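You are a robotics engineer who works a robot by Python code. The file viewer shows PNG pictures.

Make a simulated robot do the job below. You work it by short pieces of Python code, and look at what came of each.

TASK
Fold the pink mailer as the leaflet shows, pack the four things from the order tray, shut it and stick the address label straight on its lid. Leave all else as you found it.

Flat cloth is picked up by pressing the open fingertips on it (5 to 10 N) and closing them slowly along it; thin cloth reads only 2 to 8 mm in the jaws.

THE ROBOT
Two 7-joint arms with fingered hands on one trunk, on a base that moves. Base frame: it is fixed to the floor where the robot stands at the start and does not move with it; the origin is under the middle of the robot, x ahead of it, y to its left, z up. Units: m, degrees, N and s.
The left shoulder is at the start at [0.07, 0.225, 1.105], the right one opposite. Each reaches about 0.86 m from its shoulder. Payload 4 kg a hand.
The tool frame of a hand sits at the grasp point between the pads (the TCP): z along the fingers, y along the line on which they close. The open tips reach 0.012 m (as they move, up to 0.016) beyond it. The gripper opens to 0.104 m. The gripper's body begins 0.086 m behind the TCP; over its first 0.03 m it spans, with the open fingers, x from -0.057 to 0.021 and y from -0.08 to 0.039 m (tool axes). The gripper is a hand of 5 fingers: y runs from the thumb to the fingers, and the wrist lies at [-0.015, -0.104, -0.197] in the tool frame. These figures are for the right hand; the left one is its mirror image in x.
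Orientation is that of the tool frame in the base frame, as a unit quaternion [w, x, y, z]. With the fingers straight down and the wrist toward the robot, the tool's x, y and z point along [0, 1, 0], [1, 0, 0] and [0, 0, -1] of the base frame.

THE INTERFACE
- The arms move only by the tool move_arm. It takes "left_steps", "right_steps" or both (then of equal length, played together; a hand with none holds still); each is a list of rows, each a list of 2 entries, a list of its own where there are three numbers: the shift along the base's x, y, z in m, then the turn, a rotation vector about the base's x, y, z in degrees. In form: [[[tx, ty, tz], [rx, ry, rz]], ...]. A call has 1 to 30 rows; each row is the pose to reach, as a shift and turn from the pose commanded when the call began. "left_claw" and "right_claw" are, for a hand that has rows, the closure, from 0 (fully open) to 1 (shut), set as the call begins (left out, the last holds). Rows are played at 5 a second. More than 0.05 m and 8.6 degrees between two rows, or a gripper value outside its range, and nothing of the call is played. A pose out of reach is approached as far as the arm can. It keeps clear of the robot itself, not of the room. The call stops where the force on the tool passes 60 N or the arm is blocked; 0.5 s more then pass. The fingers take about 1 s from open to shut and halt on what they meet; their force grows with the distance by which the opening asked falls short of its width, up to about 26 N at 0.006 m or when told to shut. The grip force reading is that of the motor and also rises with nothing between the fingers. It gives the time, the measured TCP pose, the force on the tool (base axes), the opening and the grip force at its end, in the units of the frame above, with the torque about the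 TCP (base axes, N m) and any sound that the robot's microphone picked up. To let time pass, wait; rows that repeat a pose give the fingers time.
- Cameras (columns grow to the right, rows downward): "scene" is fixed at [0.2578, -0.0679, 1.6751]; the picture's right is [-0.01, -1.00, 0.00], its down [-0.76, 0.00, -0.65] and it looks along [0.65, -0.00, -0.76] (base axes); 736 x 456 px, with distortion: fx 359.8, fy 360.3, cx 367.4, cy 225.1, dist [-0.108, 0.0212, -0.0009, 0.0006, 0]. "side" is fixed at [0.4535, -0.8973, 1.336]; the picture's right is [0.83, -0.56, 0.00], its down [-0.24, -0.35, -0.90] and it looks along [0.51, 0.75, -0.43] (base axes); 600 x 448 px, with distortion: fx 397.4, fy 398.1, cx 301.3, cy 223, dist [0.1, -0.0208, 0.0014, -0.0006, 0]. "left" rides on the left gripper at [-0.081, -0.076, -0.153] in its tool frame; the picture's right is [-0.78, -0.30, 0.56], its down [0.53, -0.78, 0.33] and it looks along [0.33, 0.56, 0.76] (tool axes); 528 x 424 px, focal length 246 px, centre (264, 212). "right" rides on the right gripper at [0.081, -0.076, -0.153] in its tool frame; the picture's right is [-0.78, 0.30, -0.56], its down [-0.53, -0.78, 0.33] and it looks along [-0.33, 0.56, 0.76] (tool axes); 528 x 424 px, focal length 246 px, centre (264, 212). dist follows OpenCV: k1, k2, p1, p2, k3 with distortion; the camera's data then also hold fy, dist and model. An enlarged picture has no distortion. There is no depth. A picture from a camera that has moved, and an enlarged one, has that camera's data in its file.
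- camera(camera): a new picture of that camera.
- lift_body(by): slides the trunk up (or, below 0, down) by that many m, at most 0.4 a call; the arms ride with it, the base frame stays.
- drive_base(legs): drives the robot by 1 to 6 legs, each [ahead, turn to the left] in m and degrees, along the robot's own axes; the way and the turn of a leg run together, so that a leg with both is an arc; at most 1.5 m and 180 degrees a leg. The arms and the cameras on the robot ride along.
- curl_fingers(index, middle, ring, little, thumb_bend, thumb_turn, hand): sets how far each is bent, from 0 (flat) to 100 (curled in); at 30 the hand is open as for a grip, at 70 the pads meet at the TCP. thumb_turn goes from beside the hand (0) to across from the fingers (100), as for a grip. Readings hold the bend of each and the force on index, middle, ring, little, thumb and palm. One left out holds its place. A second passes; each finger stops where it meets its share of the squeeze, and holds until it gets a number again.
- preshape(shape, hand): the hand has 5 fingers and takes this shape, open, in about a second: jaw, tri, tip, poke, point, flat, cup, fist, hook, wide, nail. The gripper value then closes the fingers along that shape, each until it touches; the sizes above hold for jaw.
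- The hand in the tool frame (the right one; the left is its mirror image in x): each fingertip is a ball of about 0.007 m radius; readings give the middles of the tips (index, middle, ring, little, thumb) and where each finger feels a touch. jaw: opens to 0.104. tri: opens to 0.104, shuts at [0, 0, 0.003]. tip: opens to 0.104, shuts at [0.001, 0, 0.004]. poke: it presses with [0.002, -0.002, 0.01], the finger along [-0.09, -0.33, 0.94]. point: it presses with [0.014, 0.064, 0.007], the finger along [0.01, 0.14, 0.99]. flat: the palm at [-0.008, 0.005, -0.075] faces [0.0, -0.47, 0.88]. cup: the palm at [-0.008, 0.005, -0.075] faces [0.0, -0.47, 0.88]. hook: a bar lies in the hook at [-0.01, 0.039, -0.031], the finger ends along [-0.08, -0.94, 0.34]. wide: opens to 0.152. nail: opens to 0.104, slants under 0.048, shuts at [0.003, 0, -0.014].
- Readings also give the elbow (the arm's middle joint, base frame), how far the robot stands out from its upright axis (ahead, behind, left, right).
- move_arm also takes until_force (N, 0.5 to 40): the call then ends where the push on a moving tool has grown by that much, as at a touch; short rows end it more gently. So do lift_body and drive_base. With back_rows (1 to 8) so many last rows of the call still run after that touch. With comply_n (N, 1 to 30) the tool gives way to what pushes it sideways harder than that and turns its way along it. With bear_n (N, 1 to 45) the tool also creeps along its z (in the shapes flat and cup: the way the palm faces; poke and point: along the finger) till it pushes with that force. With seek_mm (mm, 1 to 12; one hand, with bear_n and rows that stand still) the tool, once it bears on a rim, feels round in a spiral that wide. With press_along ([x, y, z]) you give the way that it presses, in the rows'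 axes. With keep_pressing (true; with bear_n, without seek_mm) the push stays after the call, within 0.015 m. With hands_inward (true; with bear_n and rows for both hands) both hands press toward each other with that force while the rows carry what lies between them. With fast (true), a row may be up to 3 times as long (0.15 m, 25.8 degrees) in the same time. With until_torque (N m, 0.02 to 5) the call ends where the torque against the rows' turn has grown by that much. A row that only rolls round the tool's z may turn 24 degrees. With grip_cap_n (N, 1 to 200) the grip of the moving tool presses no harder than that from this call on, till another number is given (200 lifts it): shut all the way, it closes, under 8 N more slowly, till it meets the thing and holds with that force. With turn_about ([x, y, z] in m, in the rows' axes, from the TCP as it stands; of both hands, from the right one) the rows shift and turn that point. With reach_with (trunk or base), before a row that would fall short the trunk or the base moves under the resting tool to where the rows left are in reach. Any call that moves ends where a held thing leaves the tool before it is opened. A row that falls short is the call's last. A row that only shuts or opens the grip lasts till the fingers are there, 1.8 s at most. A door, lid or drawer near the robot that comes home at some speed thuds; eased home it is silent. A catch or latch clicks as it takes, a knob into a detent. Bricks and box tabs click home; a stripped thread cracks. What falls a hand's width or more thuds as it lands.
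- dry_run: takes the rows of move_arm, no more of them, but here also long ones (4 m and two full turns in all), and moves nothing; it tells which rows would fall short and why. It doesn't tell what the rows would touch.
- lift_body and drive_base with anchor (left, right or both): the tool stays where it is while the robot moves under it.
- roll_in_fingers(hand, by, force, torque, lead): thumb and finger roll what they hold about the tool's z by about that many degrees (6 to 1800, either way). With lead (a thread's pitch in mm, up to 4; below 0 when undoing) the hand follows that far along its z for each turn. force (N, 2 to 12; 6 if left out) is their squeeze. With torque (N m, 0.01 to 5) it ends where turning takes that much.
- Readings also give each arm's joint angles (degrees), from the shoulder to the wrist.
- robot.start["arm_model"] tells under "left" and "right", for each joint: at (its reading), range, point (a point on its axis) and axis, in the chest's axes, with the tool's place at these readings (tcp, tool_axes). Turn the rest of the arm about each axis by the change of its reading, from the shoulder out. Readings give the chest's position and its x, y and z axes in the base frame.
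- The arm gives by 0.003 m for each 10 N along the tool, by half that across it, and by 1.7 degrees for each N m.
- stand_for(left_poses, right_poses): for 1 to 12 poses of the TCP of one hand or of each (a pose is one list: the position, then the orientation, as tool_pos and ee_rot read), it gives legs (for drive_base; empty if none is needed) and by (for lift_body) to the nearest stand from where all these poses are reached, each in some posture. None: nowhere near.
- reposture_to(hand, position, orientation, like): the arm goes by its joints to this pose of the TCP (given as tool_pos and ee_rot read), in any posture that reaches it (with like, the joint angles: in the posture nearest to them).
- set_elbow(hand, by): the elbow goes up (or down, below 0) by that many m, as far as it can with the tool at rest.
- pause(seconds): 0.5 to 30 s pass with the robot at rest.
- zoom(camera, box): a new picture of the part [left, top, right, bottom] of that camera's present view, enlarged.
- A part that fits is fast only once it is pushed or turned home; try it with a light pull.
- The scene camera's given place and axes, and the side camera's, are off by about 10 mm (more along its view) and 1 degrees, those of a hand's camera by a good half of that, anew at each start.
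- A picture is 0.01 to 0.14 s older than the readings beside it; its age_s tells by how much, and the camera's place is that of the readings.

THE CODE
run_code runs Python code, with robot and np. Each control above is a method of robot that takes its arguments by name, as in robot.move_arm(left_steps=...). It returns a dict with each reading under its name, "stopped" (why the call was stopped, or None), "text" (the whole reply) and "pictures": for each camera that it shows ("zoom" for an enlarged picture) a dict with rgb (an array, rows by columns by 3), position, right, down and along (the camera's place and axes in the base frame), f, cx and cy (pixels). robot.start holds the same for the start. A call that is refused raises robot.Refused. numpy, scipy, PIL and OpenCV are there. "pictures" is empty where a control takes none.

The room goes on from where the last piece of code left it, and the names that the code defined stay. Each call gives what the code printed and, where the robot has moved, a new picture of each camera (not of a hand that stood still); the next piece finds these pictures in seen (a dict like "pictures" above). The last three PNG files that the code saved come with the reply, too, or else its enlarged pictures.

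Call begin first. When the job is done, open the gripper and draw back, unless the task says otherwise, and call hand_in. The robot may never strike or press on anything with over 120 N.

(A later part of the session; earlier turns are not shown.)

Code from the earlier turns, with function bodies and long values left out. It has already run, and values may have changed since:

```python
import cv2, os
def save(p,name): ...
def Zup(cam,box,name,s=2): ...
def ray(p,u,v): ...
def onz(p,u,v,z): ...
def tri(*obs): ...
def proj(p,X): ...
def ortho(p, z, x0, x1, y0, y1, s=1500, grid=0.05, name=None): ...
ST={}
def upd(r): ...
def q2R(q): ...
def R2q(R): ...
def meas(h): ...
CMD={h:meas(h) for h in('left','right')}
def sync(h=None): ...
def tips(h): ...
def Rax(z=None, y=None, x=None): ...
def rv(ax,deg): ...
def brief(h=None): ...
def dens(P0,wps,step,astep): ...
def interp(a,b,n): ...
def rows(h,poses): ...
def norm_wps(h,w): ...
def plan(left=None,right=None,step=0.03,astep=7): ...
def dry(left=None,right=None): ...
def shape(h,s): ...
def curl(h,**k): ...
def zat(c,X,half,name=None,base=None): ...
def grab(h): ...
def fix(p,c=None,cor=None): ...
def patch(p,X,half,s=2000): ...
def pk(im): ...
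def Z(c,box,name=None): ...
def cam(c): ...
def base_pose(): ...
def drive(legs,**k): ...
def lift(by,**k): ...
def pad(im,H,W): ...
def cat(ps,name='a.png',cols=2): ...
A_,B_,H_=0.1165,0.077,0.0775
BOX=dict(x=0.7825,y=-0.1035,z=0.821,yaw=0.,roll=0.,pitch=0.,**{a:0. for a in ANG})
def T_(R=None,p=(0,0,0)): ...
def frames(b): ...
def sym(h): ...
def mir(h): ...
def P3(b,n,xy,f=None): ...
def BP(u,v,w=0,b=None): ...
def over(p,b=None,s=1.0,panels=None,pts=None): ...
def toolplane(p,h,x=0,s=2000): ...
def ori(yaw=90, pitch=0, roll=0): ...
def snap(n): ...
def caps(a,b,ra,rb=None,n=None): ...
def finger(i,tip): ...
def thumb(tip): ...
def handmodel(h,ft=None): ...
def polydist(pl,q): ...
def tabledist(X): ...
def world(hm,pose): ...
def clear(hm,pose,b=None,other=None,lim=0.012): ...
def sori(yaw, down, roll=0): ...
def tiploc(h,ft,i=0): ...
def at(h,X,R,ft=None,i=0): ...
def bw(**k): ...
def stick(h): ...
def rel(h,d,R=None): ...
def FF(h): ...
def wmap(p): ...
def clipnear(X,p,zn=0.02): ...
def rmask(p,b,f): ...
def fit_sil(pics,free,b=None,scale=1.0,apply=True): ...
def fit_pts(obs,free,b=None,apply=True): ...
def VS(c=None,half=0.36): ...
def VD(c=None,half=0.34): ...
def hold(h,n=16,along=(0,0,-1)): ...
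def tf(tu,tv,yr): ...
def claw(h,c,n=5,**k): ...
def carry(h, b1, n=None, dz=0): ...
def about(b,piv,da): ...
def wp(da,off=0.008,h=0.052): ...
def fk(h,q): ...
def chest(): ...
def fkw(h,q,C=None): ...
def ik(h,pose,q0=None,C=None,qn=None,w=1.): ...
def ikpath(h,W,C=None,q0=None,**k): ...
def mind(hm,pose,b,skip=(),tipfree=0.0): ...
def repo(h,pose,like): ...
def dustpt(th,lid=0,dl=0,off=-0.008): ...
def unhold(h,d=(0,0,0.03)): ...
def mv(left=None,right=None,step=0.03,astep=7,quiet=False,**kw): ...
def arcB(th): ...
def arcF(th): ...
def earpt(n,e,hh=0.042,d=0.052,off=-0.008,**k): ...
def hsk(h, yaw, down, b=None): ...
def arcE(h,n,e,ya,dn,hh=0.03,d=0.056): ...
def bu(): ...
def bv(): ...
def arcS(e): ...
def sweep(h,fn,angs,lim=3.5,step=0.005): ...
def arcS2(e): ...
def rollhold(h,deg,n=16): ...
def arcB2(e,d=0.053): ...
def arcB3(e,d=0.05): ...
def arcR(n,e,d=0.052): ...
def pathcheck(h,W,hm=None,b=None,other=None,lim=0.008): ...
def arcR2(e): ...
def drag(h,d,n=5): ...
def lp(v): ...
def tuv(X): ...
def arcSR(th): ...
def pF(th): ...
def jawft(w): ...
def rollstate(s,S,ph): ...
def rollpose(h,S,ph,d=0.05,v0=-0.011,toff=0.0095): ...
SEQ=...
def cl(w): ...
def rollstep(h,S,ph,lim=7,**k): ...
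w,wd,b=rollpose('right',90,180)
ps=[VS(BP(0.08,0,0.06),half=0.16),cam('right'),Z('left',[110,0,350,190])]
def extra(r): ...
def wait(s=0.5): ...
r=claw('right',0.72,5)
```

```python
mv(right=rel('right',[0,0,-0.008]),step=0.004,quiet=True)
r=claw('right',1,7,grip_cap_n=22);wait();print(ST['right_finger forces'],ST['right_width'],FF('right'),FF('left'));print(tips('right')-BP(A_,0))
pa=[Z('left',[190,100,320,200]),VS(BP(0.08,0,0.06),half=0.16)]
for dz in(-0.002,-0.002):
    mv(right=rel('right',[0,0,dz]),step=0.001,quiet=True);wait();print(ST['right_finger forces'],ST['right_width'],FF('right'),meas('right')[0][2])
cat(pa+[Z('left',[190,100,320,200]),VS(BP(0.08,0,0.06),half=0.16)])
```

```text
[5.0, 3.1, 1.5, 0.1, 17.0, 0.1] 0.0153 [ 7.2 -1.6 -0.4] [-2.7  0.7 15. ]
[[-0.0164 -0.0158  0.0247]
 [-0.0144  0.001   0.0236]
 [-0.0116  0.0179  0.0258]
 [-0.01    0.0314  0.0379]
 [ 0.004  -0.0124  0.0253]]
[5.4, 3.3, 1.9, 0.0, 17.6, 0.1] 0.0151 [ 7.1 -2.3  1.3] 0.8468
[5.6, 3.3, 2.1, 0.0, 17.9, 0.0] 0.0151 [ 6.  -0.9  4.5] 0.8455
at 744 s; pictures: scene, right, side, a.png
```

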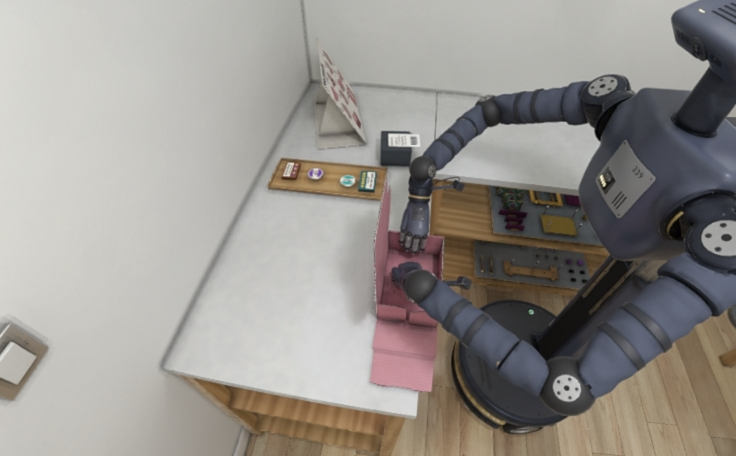

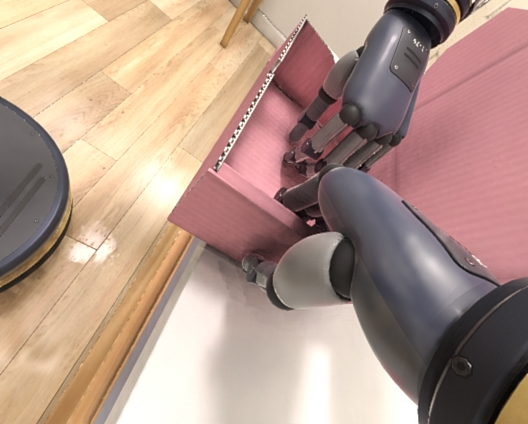

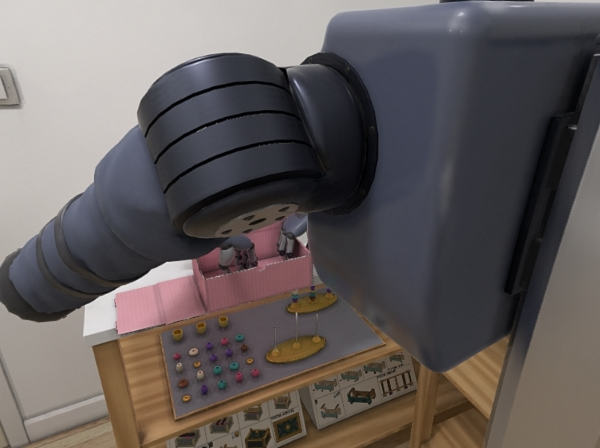

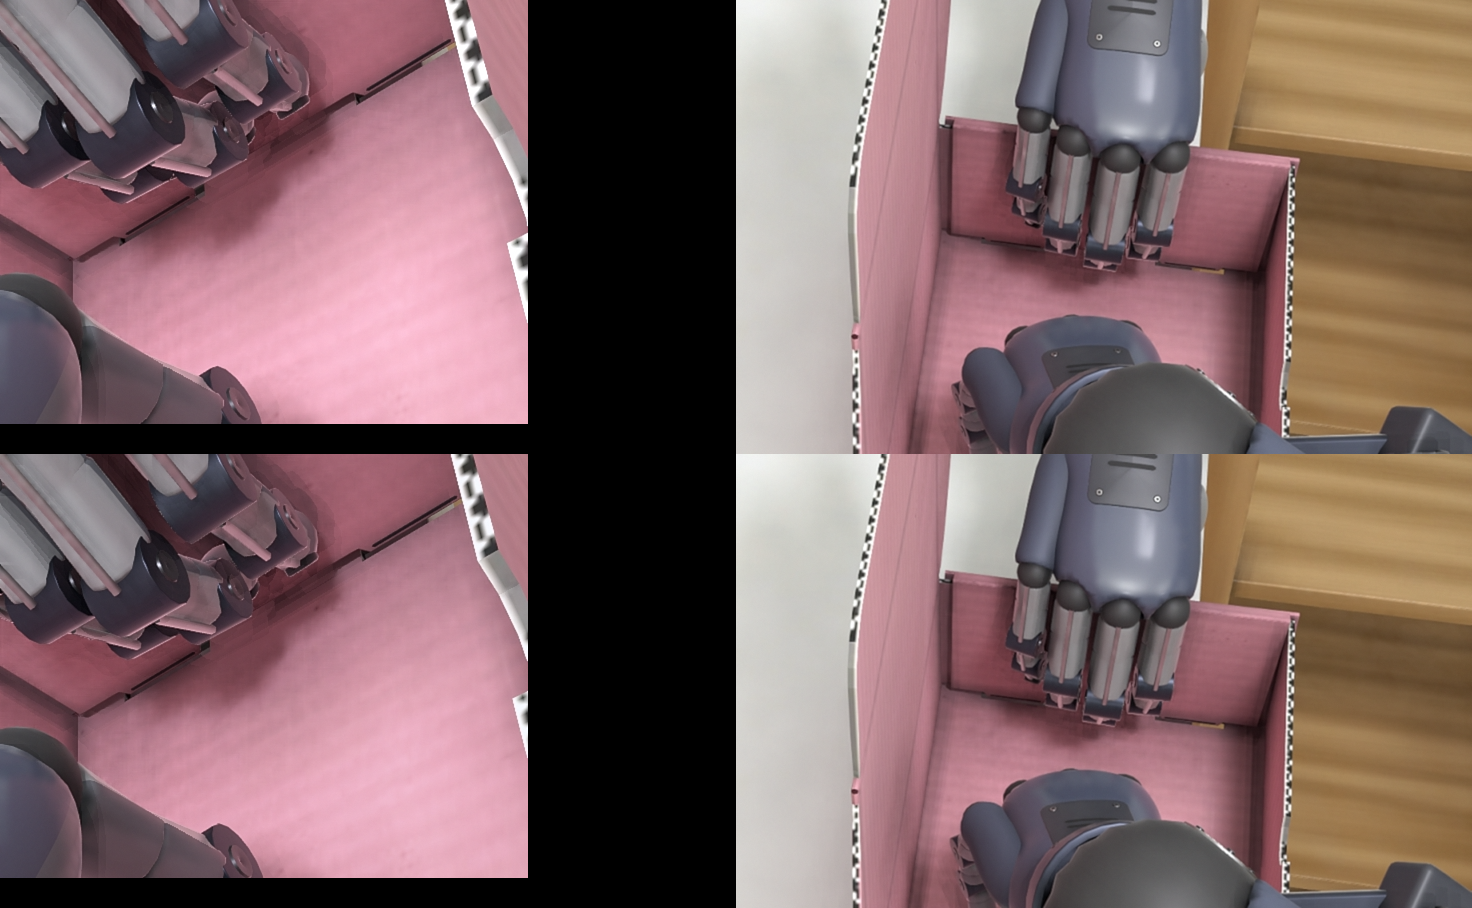

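```python
def up2(p,s=2): return cv2.resize(p['rgb'],None,fx=s,fy=s,interpolation=cv2.INTER_CUBIC)
a=Z('right',[172,132,260,203]);b=Z('left',[250,100,322,158]);c2=Z('left',[255,0,335,64]);d=VD(BP(0.1,-0.07,0.07),half=0.05)
cat([a,b,c2,d])
```

```text
at 744 s; pictures: a.png
```

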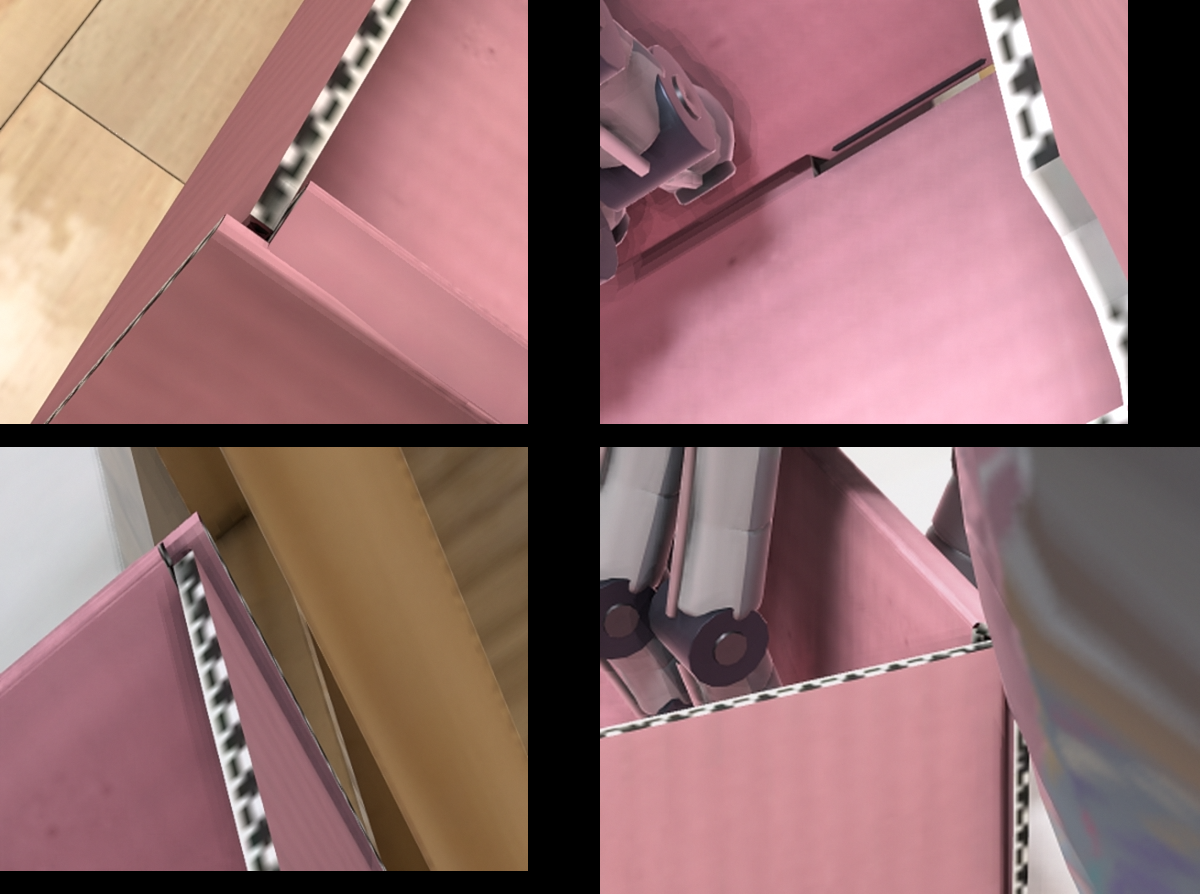

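```python
X1,e1=tri((a,225,216),(c2,197,66));X2,e2=tri((a,310,182),(c2,163,98));print(X1,e1,X2,e2)
def loc(X,b=None): T=frames(b or BOX)['base'];return (X-T[:3,3])@T[:3,:3]
print(loc(X1),loc(X2))
X0=X2+0.008*bu()
for t in(-20,0,20,40):
    d_=-np.cos(np.radians(t))*bu()+np.sin(np.radians(t))*np.array([0,0,1.]);print(t,proj(a,X2)[0]-proj(a,X2-0.008*d_)[0])
sc=VS(BP(0.11,-0.04,0.0),half=0.04)
bb=bw(SR=90,rR=90,IR=90)
def tabs(b,s): return np.concatenate([P3(b,'I'+s,[[g*0.0245,0.0765],[g*0.027,0.0795],[g*0.053,0.0795],[g*0.0555,0.0765]]) for g in(1,-1)])
def slots(b,g): return P3(b,'base',[[g*u,k*v,0.001] for k in(1,-1) for u in(0.110,0.1140) for v in(0.0245,0.0565)])
cat([over(b,bb,panels=['IR'],pts=np.r_[tabs(bb,'R'),slots(bb,1)]),over(sc,bb,panels=['IR'],pts=np.r_[tabs(bb,'R'),slots(bb,1)]),b,sc])
```

```text
[ 0.8884 -0.2847  0.9017] [0.0012, 0.0012] [ 0.8828 -0.2798  0.9043] [0.0009, 0.0009]
[ 0.1119 -0.0803  0.0807] [ 0.1056 -0.0765  0.0833]
-20 [ 20.6698 -46.064 ]
0 [ 37.5866 -64.8997]
20 [ 49.3244 -75.1417]
40 [ 54.6769 -75.9555]
at 744 s; pictures: a.png
```

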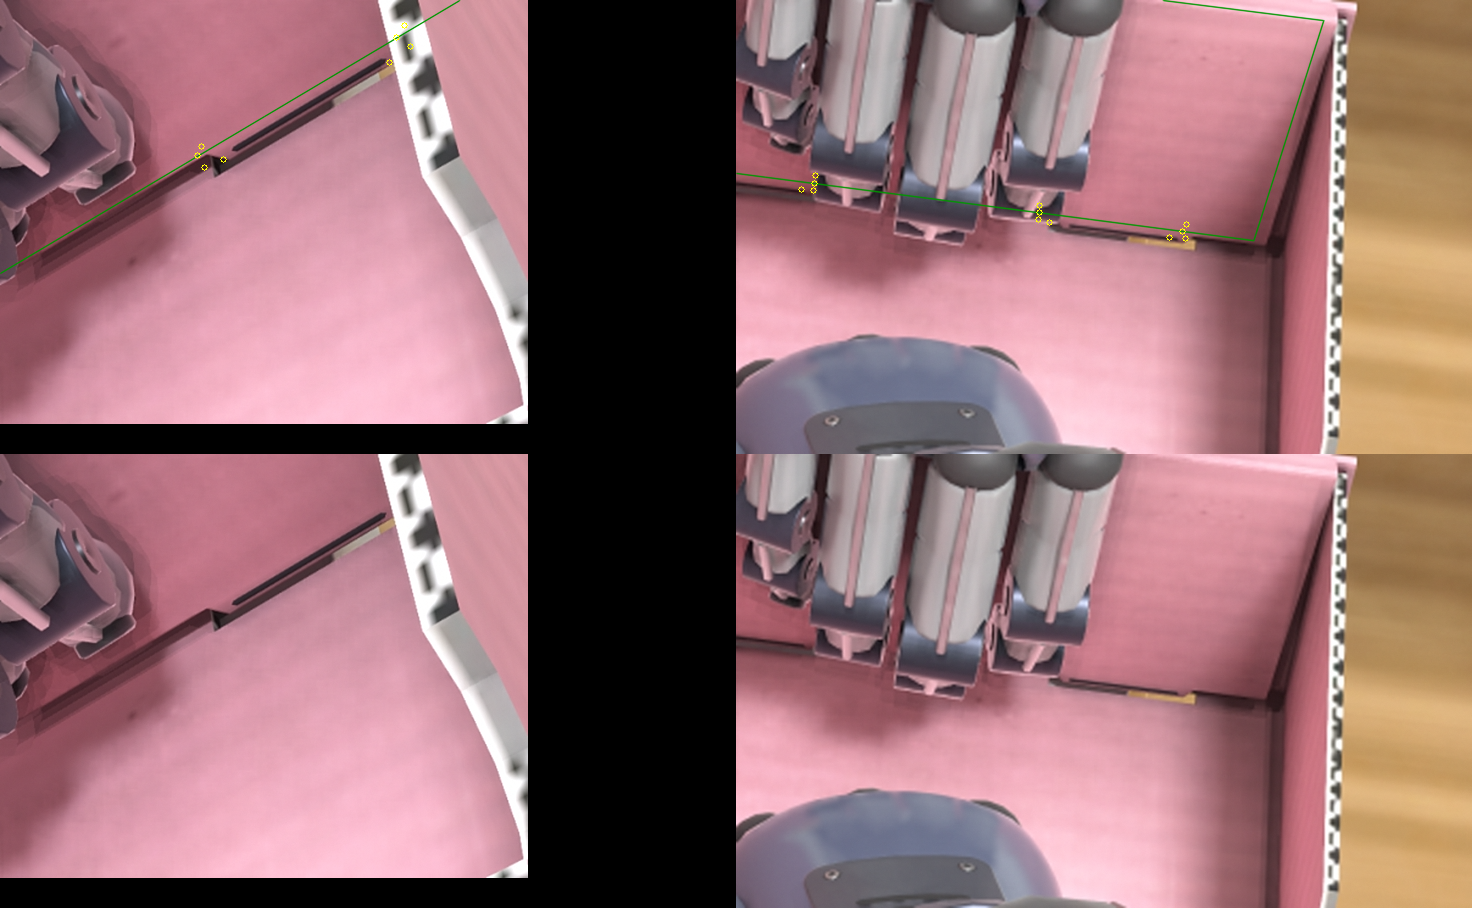

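```python
import inspect
print(BOX)
print(SEQ)
Z('left',[190,100,320,200])
```

```text
{'x': 0.7912500000000002, 'y': -0.18705, 'z': 0.821, 'yaw': -9.46875, 'roll': 0.0, 'pitch': 0.0, 'F': 91.75, 'B': 88.25, 'Lid': -0.5, 'Tuck': 0.0, 'DL': 10.0, 'DR': 0.0, 'eFL': 90.0, 'eFR': 89.0, 'eBL': 95.0, 'eBR': 87.0, 'SL': 0.0, 'SR': 59.0, 'rL': 0.0, 'rR': 2, 'IL': 0.0, 'IR': 8.25}
[(50, 10), (62, 10), (76, 12), (90, 18), (90, 35), (90, 55), (90, 72), (90, 90), (90, 105), (90, 120), (90, 135), (90, 150), (90, 165), (90, 180)]
at 744 s; pictures: 799_zoom.png
```

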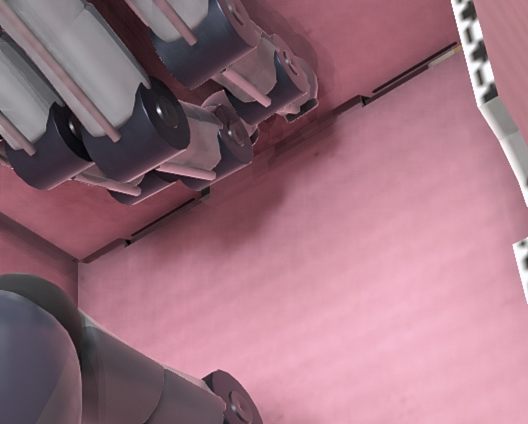

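```python
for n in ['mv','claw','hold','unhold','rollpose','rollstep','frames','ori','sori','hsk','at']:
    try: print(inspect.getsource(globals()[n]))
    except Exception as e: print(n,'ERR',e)
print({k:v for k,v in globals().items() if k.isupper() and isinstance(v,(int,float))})
brief(ST) if False else None
a=VS(); b=VD(); c=cam('left'); d=cam('right')
cat([a,b,c,d],'a.png',2)
print(ST.keys())
```

```text
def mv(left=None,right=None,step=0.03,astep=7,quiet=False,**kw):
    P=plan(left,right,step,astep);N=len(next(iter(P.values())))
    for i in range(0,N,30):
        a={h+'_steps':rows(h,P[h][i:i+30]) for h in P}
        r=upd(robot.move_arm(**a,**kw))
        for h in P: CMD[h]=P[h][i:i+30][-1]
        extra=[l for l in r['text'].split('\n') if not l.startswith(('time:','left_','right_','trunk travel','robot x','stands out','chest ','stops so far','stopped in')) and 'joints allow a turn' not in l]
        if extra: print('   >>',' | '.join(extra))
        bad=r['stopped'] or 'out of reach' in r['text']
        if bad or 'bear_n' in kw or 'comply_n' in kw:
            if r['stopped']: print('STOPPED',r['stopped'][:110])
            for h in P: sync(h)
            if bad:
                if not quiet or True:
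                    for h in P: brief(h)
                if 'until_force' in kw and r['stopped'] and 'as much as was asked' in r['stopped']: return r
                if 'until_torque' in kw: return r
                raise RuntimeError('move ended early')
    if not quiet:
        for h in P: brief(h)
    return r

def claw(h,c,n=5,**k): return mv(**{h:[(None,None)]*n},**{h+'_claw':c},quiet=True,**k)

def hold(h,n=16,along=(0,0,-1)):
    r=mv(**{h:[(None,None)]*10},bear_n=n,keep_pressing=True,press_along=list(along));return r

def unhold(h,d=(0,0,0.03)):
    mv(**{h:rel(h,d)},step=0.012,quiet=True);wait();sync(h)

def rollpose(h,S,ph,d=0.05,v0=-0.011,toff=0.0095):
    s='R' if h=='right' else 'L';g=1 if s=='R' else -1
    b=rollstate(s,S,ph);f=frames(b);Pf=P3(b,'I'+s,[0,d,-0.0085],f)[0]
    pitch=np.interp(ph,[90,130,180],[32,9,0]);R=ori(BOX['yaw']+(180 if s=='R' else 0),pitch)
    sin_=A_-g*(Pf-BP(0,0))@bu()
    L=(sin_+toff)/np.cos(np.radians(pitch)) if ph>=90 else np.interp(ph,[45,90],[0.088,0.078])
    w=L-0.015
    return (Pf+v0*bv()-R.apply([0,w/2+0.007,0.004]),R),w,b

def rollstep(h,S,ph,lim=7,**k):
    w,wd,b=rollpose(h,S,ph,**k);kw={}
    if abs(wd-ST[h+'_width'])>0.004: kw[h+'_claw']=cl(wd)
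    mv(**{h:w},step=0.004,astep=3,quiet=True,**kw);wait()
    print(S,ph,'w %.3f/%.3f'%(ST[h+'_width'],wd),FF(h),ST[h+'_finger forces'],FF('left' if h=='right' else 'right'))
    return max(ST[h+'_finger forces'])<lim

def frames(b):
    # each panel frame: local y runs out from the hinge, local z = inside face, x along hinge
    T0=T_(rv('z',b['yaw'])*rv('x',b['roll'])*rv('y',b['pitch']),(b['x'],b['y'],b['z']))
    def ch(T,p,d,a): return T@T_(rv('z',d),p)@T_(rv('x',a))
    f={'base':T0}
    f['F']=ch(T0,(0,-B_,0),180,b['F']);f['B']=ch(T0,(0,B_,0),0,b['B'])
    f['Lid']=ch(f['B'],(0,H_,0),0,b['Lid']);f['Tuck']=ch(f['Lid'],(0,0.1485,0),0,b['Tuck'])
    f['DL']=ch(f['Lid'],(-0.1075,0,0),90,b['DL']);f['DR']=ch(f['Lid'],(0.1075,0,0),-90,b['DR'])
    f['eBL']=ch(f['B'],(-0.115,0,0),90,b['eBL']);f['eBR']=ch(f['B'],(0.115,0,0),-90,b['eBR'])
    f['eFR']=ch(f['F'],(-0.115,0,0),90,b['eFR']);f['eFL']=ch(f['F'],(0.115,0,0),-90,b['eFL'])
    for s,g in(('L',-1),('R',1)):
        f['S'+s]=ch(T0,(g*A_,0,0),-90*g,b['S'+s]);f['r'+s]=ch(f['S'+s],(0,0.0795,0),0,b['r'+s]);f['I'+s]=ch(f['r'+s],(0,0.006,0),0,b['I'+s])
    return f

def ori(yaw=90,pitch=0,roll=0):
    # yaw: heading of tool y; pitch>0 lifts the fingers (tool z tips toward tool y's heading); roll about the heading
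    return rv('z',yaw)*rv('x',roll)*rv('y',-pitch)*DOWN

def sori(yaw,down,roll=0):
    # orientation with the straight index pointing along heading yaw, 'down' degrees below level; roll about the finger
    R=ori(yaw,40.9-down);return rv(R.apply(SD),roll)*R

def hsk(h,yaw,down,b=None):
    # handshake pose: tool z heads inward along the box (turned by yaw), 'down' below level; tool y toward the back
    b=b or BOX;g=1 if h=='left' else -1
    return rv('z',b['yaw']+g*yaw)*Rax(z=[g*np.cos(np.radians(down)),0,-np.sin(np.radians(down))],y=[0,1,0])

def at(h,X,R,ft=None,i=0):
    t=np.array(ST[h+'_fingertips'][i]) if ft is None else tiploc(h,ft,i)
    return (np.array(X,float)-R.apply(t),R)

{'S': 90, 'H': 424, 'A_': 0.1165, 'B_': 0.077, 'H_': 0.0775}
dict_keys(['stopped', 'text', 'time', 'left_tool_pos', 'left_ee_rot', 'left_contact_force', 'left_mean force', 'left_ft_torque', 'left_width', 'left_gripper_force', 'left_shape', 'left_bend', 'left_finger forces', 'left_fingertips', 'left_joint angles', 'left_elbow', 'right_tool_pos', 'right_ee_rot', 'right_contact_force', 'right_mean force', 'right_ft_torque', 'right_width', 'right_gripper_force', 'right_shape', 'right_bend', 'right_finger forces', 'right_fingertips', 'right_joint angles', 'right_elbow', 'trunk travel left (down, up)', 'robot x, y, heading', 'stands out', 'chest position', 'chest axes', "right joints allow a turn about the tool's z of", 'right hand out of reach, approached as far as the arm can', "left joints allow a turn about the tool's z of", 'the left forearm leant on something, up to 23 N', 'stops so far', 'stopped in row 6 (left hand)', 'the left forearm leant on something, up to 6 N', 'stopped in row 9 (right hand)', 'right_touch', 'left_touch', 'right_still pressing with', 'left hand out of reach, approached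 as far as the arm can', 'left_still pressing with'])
at 744 s; pictures: a.png
```

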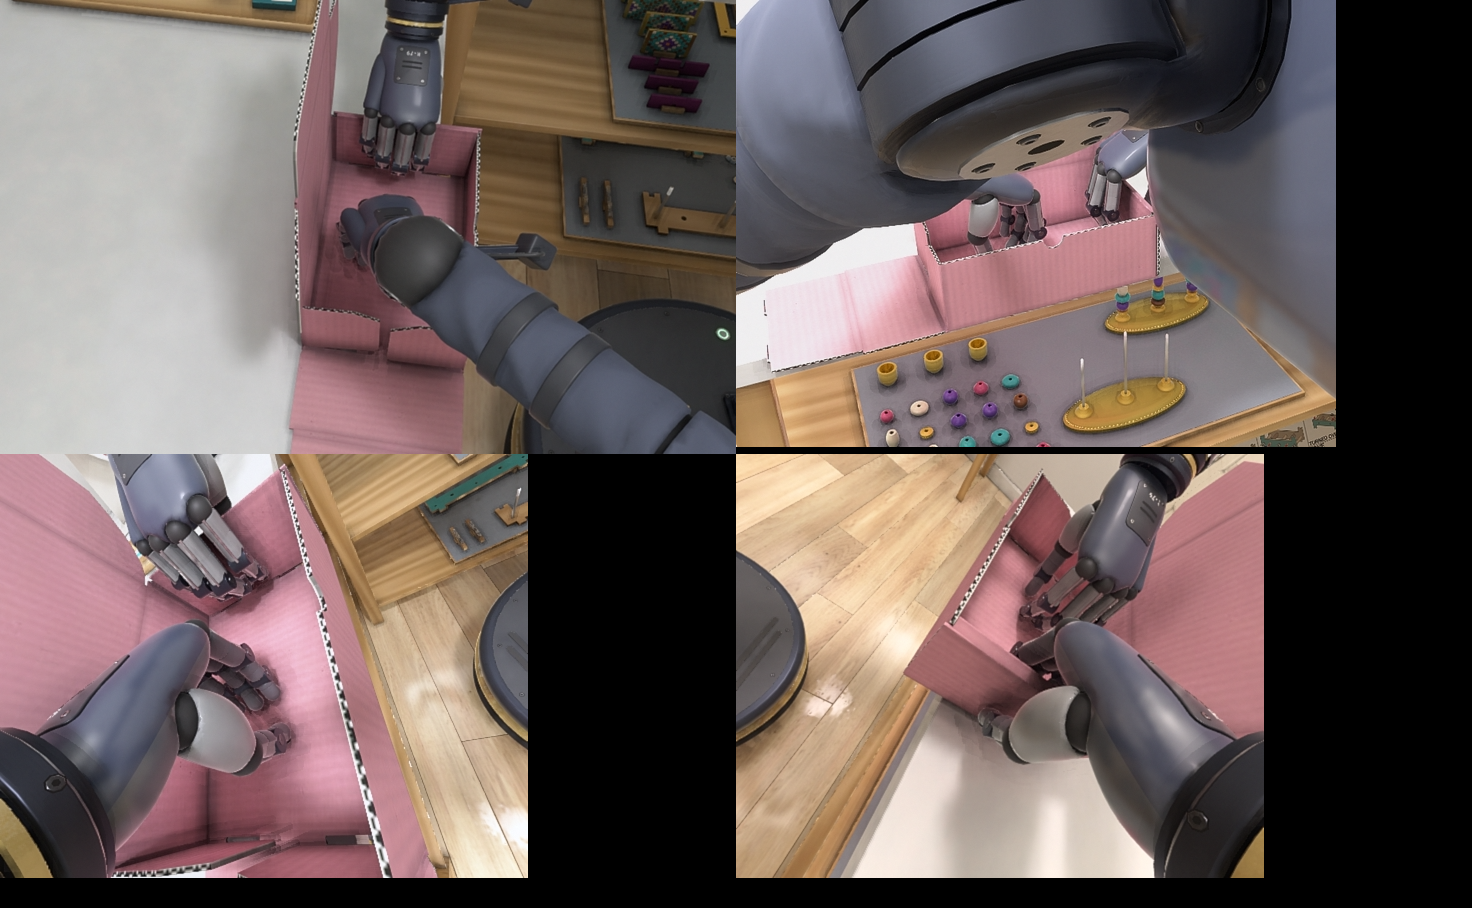

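```python
a=Z('left',[255,95,315,143]); b=Z('left',[195,135,255,183]); c=Z('left',[200,350,380,424]); d=Z('right',[150,140,330,290])
cat([a,b,c,d],'a.png',2)
print(ST['text'])
```

```text
time: 743.6
left_tool_pos: [0.7583, -0.1877, 0.835]
left_ee_rot: [-0.001, 0.681, 0.732, 0.004]
left_contact_force: [-1.4, 1.0, 17.5]
left_mean force: [-1.28, 1.62, 16.66]
left_still pressing with: 16
left_ft_torque: [-0.11, 0.14, 0.05]
left_width: 0.0192
left_gripper_force: 0.1
left_shape: jaw
left_bend: [62.0, 62.0, 62.0, 62.0, 62.0, 100.0]
left_finger forces: [4.7, 0.1, 0.0, 0.0, 11.7, 0.0]
left_fingertips: [[-0.0064, 0.0168, 0.005], [0.0117, 0.0169, 0.004], [0.0276, 0.0183, 0.0001], [0.0423, 0.0198, -0.0121], [-0.0007, -0.0173, 0.0028]]
left_touch: [[-0.0101, 0.0185, 0.0123], -, -, -, [-0.005, -0.0199, 0.0119]]
left_joint angles: [50.5, 27.3, -68.2, 80.0, 81.9, -56.9, -46.7]
left_elbow: [0.4327, -0.3975, 1.07]
right_tool_pos: [0.9041, -0.2192, 0.8455]
right_ee_rot: [0.001, -0.648, 0.762, 0.0]
right_contact_force: [6.0, -0.9, 4.5]
right_mean force: [7.18, -2.03, 4.19]
right_ft_torque: [0.0, 0.02, 0.07]
right_width: 0.0151
right_gripper_force: 21.9
right_shape: jaw
right_bend: [65.0, 65.0, 65.0, 64.0, 74.0, 100.0]
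right_finger forces: [5.6, 3.3, 2.1, 0.0, 17.9, 0.0]
right_fingertips: [[0.006, 0.0154, 0.003], [-0.0111, 0.0149, 0.0011], [-0.027, 0.0145, -0.0007], [-0.0415, 0.0165, -0.0122], [0.0003, -0.0035, 0.0009]]
right_touch: [[0.0062, 0.0105, 0.0031], [-0.0109, 0.0099, 0.0014], [-0.0277, 0.0092, -0.0007], -, [-0.0002, 0.0003, 0.0012]]
right_joint angles: [51.3, 41.3, -72.2, 91.7, -94.0, 52.7, 136.4]
right_elbow: [1.2237, -0.4394, 1.095]
trunk travel left (down, up): [-0.752, 0.188]
robot x, y, heading: [0.788, -0.7115, 89.5]
stands out: [0.586, 0.27, 0.437, 0.506]
chest position: [0.7907, -0.7131, 1.2555]
chest axes: [[0.0131, 0.9999, 0.0021], [-0.9999, 0.0131, 0.001], [0.001, -0.0021, 1.0]]
stops so far: 1
at 744 s; pictures: a.png
```

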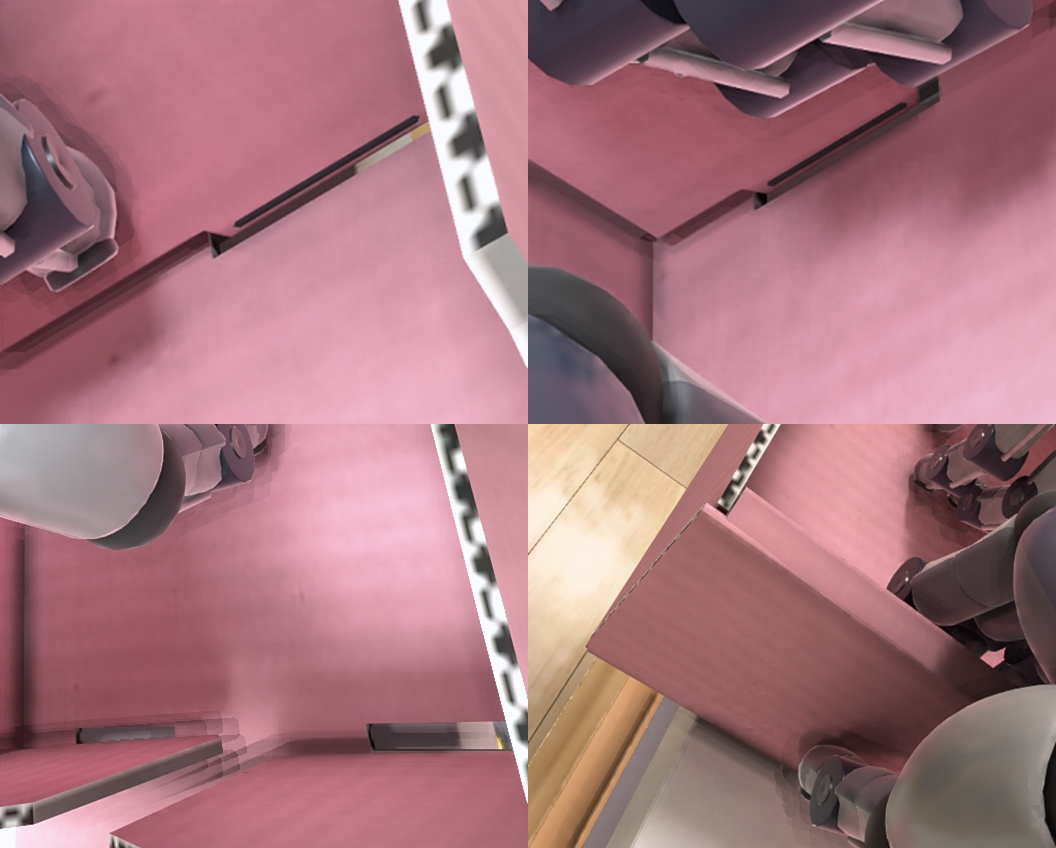

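```python
for i in range(3):
    mv(right=rel('right',0.001*bu()),quiet=True);wait();print(FF('right'),FF('left'),ST['right_finger forces'],ST['right_tool_pos'])
for i in range(3):
    mv(right=rel('right',(0,0,-0.0015)),quiet=True);wait();print(FF('right'),FF('left'),ST['right_finger forces'],ST['right_tool_pos'])
a=Z('left',[255,95,315,143]); b=Z('left',[195,135,255,183]); c=Z('left',[150,0,320,136]); d=Z('right',[150,140,330,290])
cat([a,b,c,d],'a.png',2)
```

```text
[ 4.7 -1.3  3.3] [ 0.5  0.7 15.8] [5.6, 3.9, 2.7, 0.0, 17.7, 0.0] [0.904, -0.2194, 0.8456]
[ 3.8 -1.   4.6] [ 0.9 -1.  17.1] [5.7, 4.4, 2.6, 0.0, 16.3, 0.1] [0.9041, -0.2192, 0.8455]
[ 2.  -1.1  2.7] [ 2.7 -0.7 14.6] [6.5, 4.8, 2.6, 0.2, 15.7, 0.0] [0.9043, -0.2194, 0.8455]
[ 2.4 -1.1  5.7] [ 2.1  0.  16.2] [6.6, 4.7, 2.3, 0.2, 16.3, 0.0] [0.9043, -0.2194, 0.8453]
[ 1.9 -1.9  7.7] [ 3.1  1.6 15.5] [6.8, 4.9, 2.4, 0.3, 16.7, 0.0] [0.9042, -0.2193, 0.8451]
[ 3.  -2.1 12.4] [ 1.3  0.4 17.6] [6.1, 5.5, 1.7, 0.0, 17.3, 0.0] [0.9041, -0.2183, 0.8466]
at 750 s; pictures: scene, side, a.png
```

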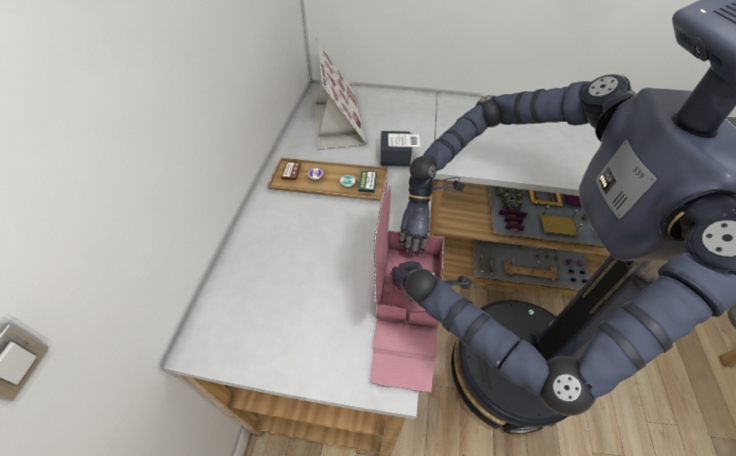

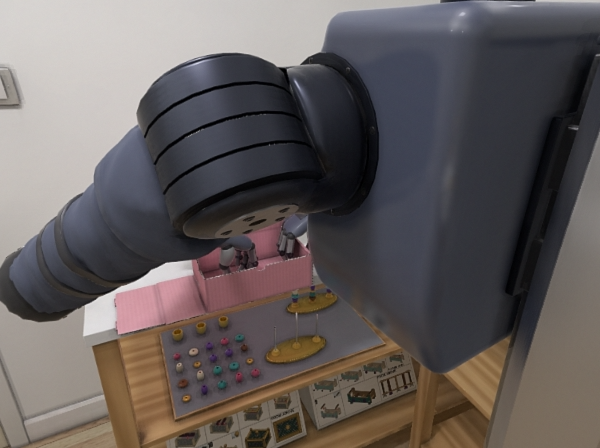

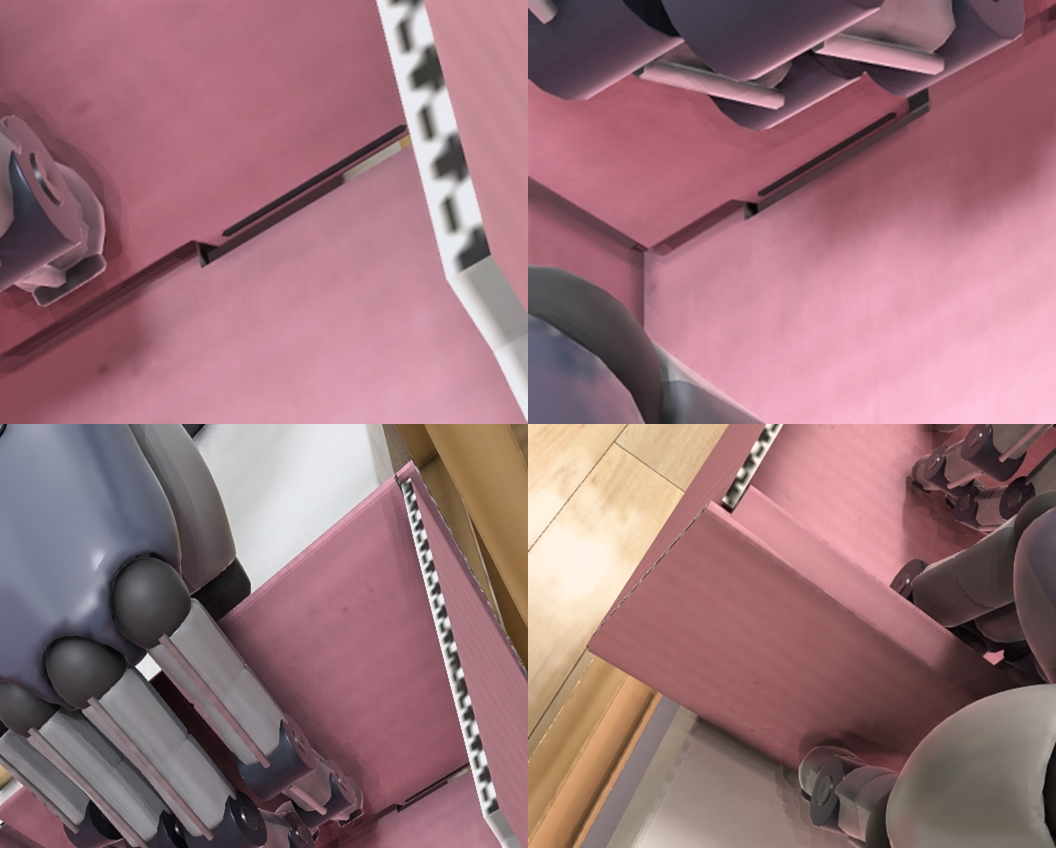

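```python
mv(right=rel('right',(0,0,0.003)),quiet=True);wait();print(FF('right'),FF('left'),ST['right_finger forces'],ST['right_tool_pos'])
ims=[]
for cap in (10,4):
    claw('right',1.0,4,grip_cap_n=cap);wait();print(cap,ST['right_width'],ST['right_gripper_force'],FF('right'),ST['right_finger forces'])
    ims.append(Z('left',[190,100,320,200]))
for c in (0.85,0.78):
    claw('right',c,4);wait();print(c,ST['right_width'],ST['right_gripper_force'],FF('right'),ST['right_finger forces'])
    ims.append(Z('left',[190,100,320,200]))
cat(ims,'a.png',2)
```

```text
[ 2.4 -0.8  6.2] [ 1.2  0.5 17.3] [5.9, 5.4, 2.0, 0.1, 16.0, 0.0] [0.905, -0.219, 0.8462]
10 0.014 10.4 [ 2.9 -2.2  5.4] [1.4, 2.9, 0.1, 0.2, 7.3, 0.1]
4 0.0131 3.9 [1.6 1.6 1.6] [0.3, 0.5, 0.0, 0.1, 2.2, 0.0]
0.85 0.0105 0.0 [-3.3  1.   0.1] [1.7, 1.7, 0.8, 0.0, 1.1, 0.1]
0.78 0.0196 0.0 [-0.3 -0.1 -0.1] [0.4, 0.6, 0.0, 0.0, 0.0, 0.0]
at 759 s; pictures: scene, right, side, a.png
```

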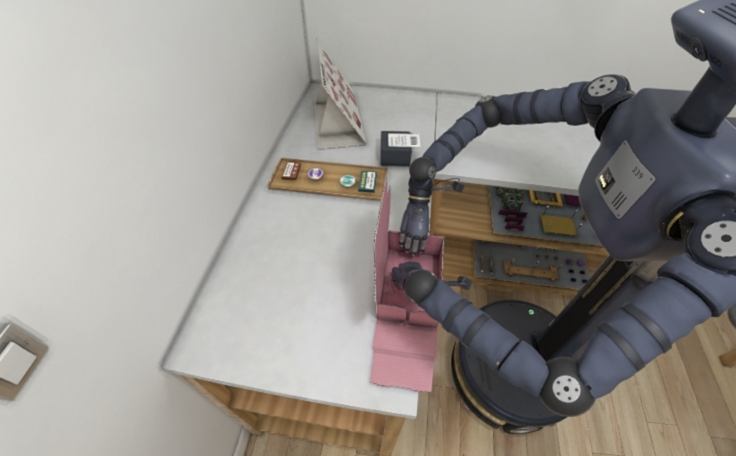

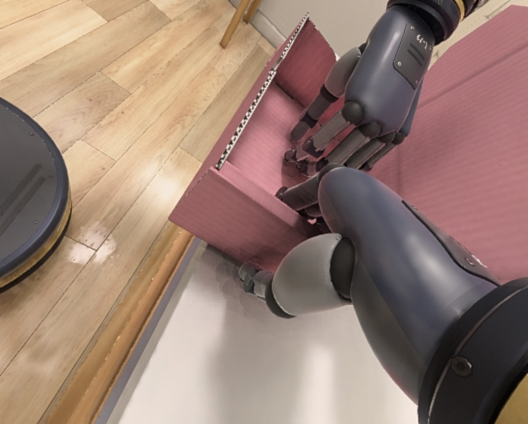

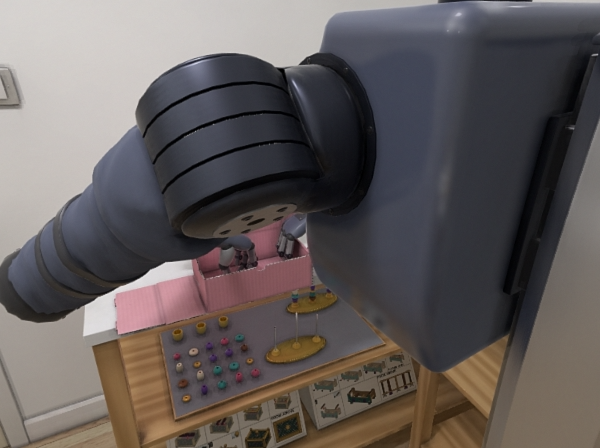

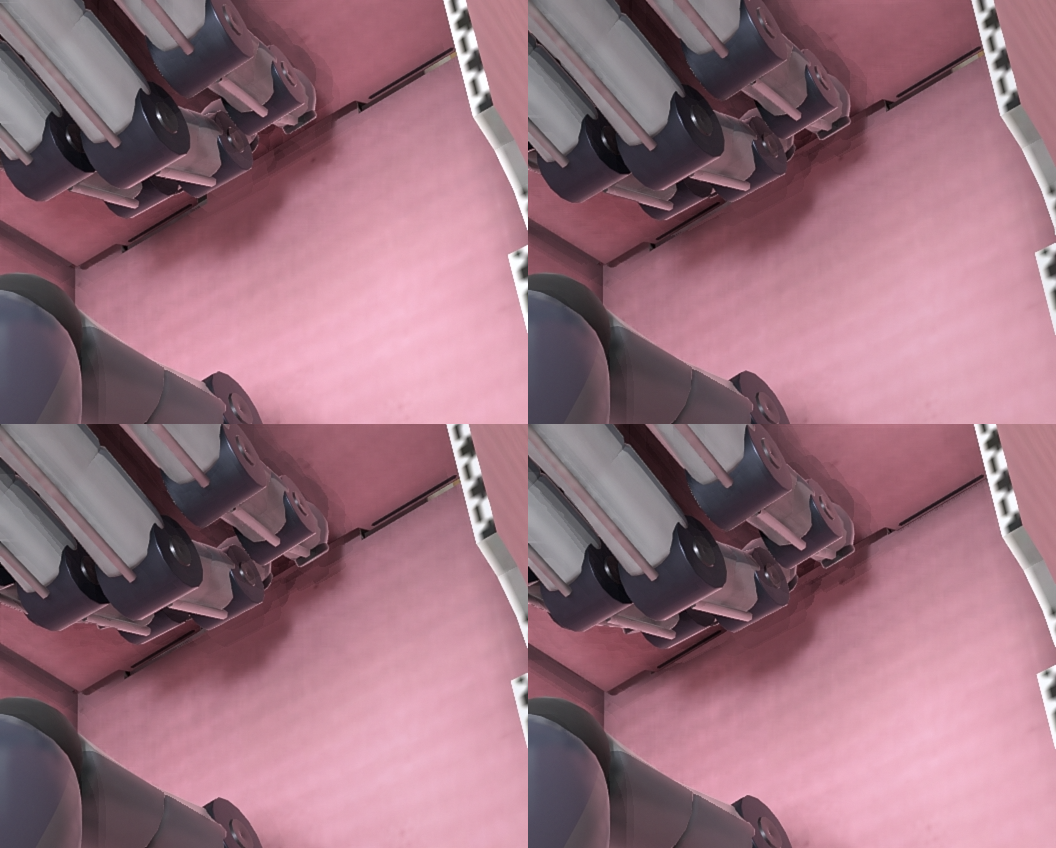

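```python
ims=[Z('left',[255,95,315,143])]
for c in (0.73,0.68):
    claw('right',c,4);wait();print(c,ST['right_width'],ST['right_gripper_force'],FF('right'),ST['right_finger forces'])
    ims.append(Z('left',[255,95,315,143]))
ims.append(Z('right',[150,140,330,290]))
cat(ims,'a.png',2)
```

```text
0.73 0.0288 0.1 [-0.4 -0.6  0.4] [0.4, 0.4, 0.1, 0.0, 0.1, 0.1]
0.68 0.0335 0.1 [-0.4  0.7 -0.1] [0.2, 0.6, 0.0, 0.0, 0.1, 0.0]
at 763 s; pictures: scene, right, side, a.png
```

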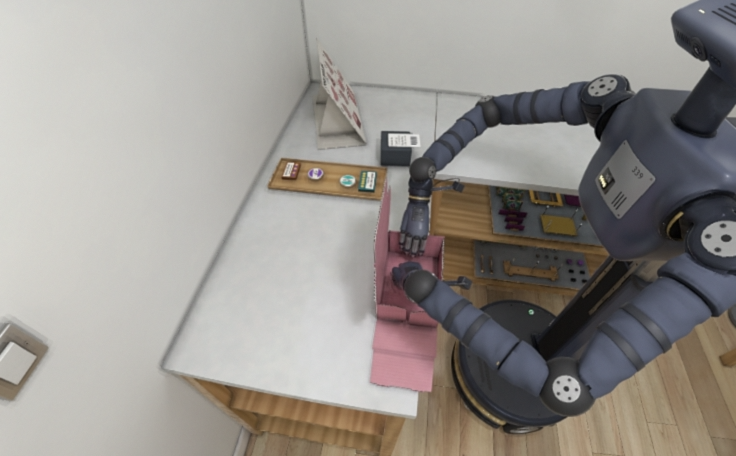

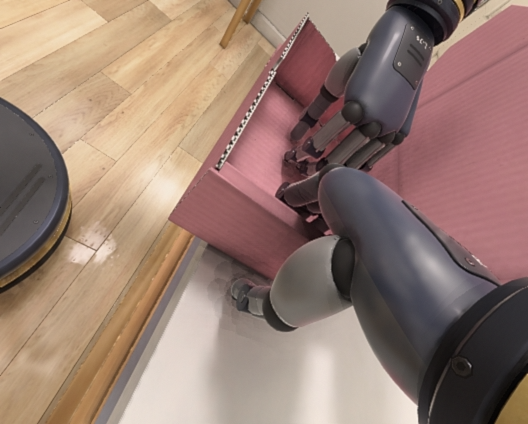

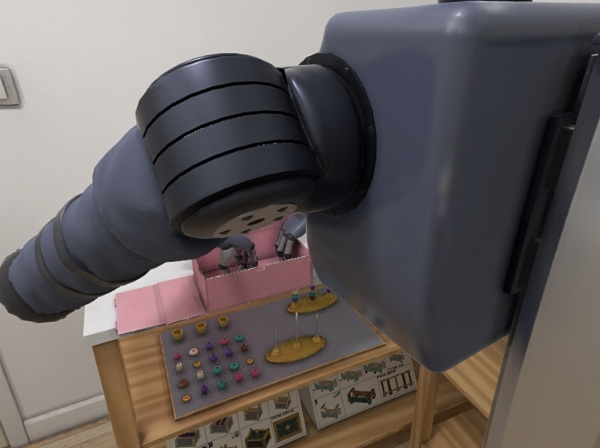

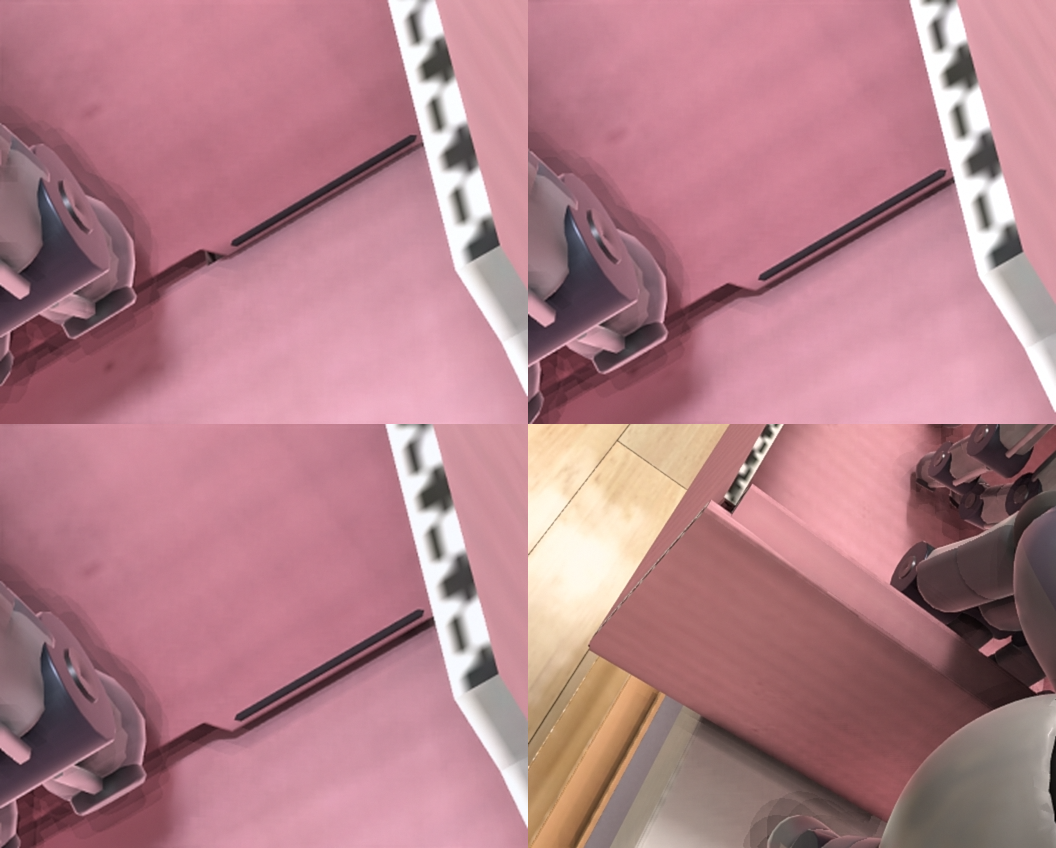

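```python
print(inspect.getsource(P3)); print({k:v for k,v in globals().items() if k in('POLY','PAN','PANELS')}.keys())
for k in ('POLY','PAN','PANELS'):
    if k in globals(): print(globals()[k].get('IR'),globals()[k].get('eFR'),globals()[k].get('eBR'),globals()[k].get('Tuck'),globals()[k].get('DR'),globals()[k].get('F'))
p0,R0=CMD['right']; print(p0,loc(p0),meas('right')[0])
piv=p0+R0.apply([0,0.005,0.002])
def pitched(a,piv=piv,yaw=BOX['yaw']+180):
    R=ori(yaw,a); return (piv-R.apply([0,0.005,0.002]),R)
for a in (-12,0,12):
    print(a,np.round(ik('right',pitched(a))[0],0) if isinstance(ik('right',pitched(a)),tuple) else ik('right',pitched(a)))
print([ (j['range']) for j in robot.start['arm_model']['right']['joints']] if 'joints' in robot.start['arm_model']['right'] else robot.start['arm_model']['right'].keys())
```

```text
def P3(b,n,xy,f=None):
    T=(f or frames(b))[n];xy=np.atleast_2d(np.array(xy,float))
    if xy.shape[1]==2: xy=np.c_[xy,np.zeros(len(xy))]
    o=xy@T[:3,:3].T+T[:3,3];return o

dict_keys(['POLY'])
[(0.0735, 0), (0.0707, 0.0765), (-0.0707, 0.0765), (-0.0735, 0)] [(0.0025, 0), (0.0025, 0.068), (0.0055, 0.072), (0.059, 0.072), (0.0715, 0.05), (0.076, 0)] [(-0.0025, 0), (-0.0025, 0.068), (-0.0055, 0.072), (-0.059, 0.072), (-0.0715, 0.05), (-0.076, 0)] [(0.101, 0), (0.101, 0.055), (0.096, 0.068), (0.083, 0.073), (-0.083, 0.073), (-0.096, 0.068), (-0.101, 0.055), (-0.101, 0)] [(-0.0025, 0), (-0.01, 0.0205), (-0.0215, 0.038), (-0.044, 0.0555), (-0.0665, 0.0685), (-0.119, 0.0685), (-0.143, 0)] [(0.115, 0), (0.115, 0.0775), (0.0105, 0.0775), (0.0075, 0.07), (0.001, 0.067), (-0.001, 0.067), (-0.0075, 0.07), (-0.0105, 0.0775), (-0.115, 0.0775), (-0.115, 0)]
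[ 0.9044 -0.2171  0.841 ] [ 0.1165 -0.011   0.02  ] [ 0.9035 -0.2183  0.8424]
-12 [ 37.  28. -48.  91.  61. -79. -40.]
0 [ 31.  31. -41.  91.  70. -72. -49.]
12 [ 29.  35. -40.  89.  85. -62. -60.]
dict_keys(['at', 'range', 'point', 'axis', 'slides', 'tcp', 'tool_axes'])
at 763 s; pictures: none, as the robot has not moved
```

```python
print(robot.start['arm_model']['right']['range'])
q=np.array(ST['right_joint angles'])
for a in (-15,0,12):
    print(a,ik('right',pitched(a),q0=q,qn=q))
print(dry(right=[pitched(10),pitched(-12)]))
```

```text
[[-66.0, 170.0], [-23.0, 147.0], [-147.0, 147.0], [2.0, 144.0], [-164.0, 164.0], [-115.0, 115.0], [-172.0, 172.0]]
-15 (array([  56.2292,   34.6762,  -76.2359,   90.1634, -106.2198,   64.5943,  149.2653]), np.float64(0.0022039807553820897), np.float64(22.734684728109215))
0 (array([ 50.8142,  41.0608, -72.2868,  90.8537, -93.7528,  52.0647, 135.7262]), np.float64(2.2995659083041377e-06), np.float64(36.27381228031621))
12 (array([ 45.9507,  44.1738, -69.363 ,  88.5576, -77.5515,  44.8285, 118.5277]), np.float64(9.524555923224496e-05), np.float64(53.47232984176122))
every row is in reach
right fingertips at the last pose, as now bent (base frame): [[0.88, -0.221, 0.835], [0.883, -0.204, 0.835], [0.885, -0.187, 0.838], [0.883, -0.172, 0.85], [0.928, -0.223, 0.845]]
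at 763 s; pictures: scene, side
```

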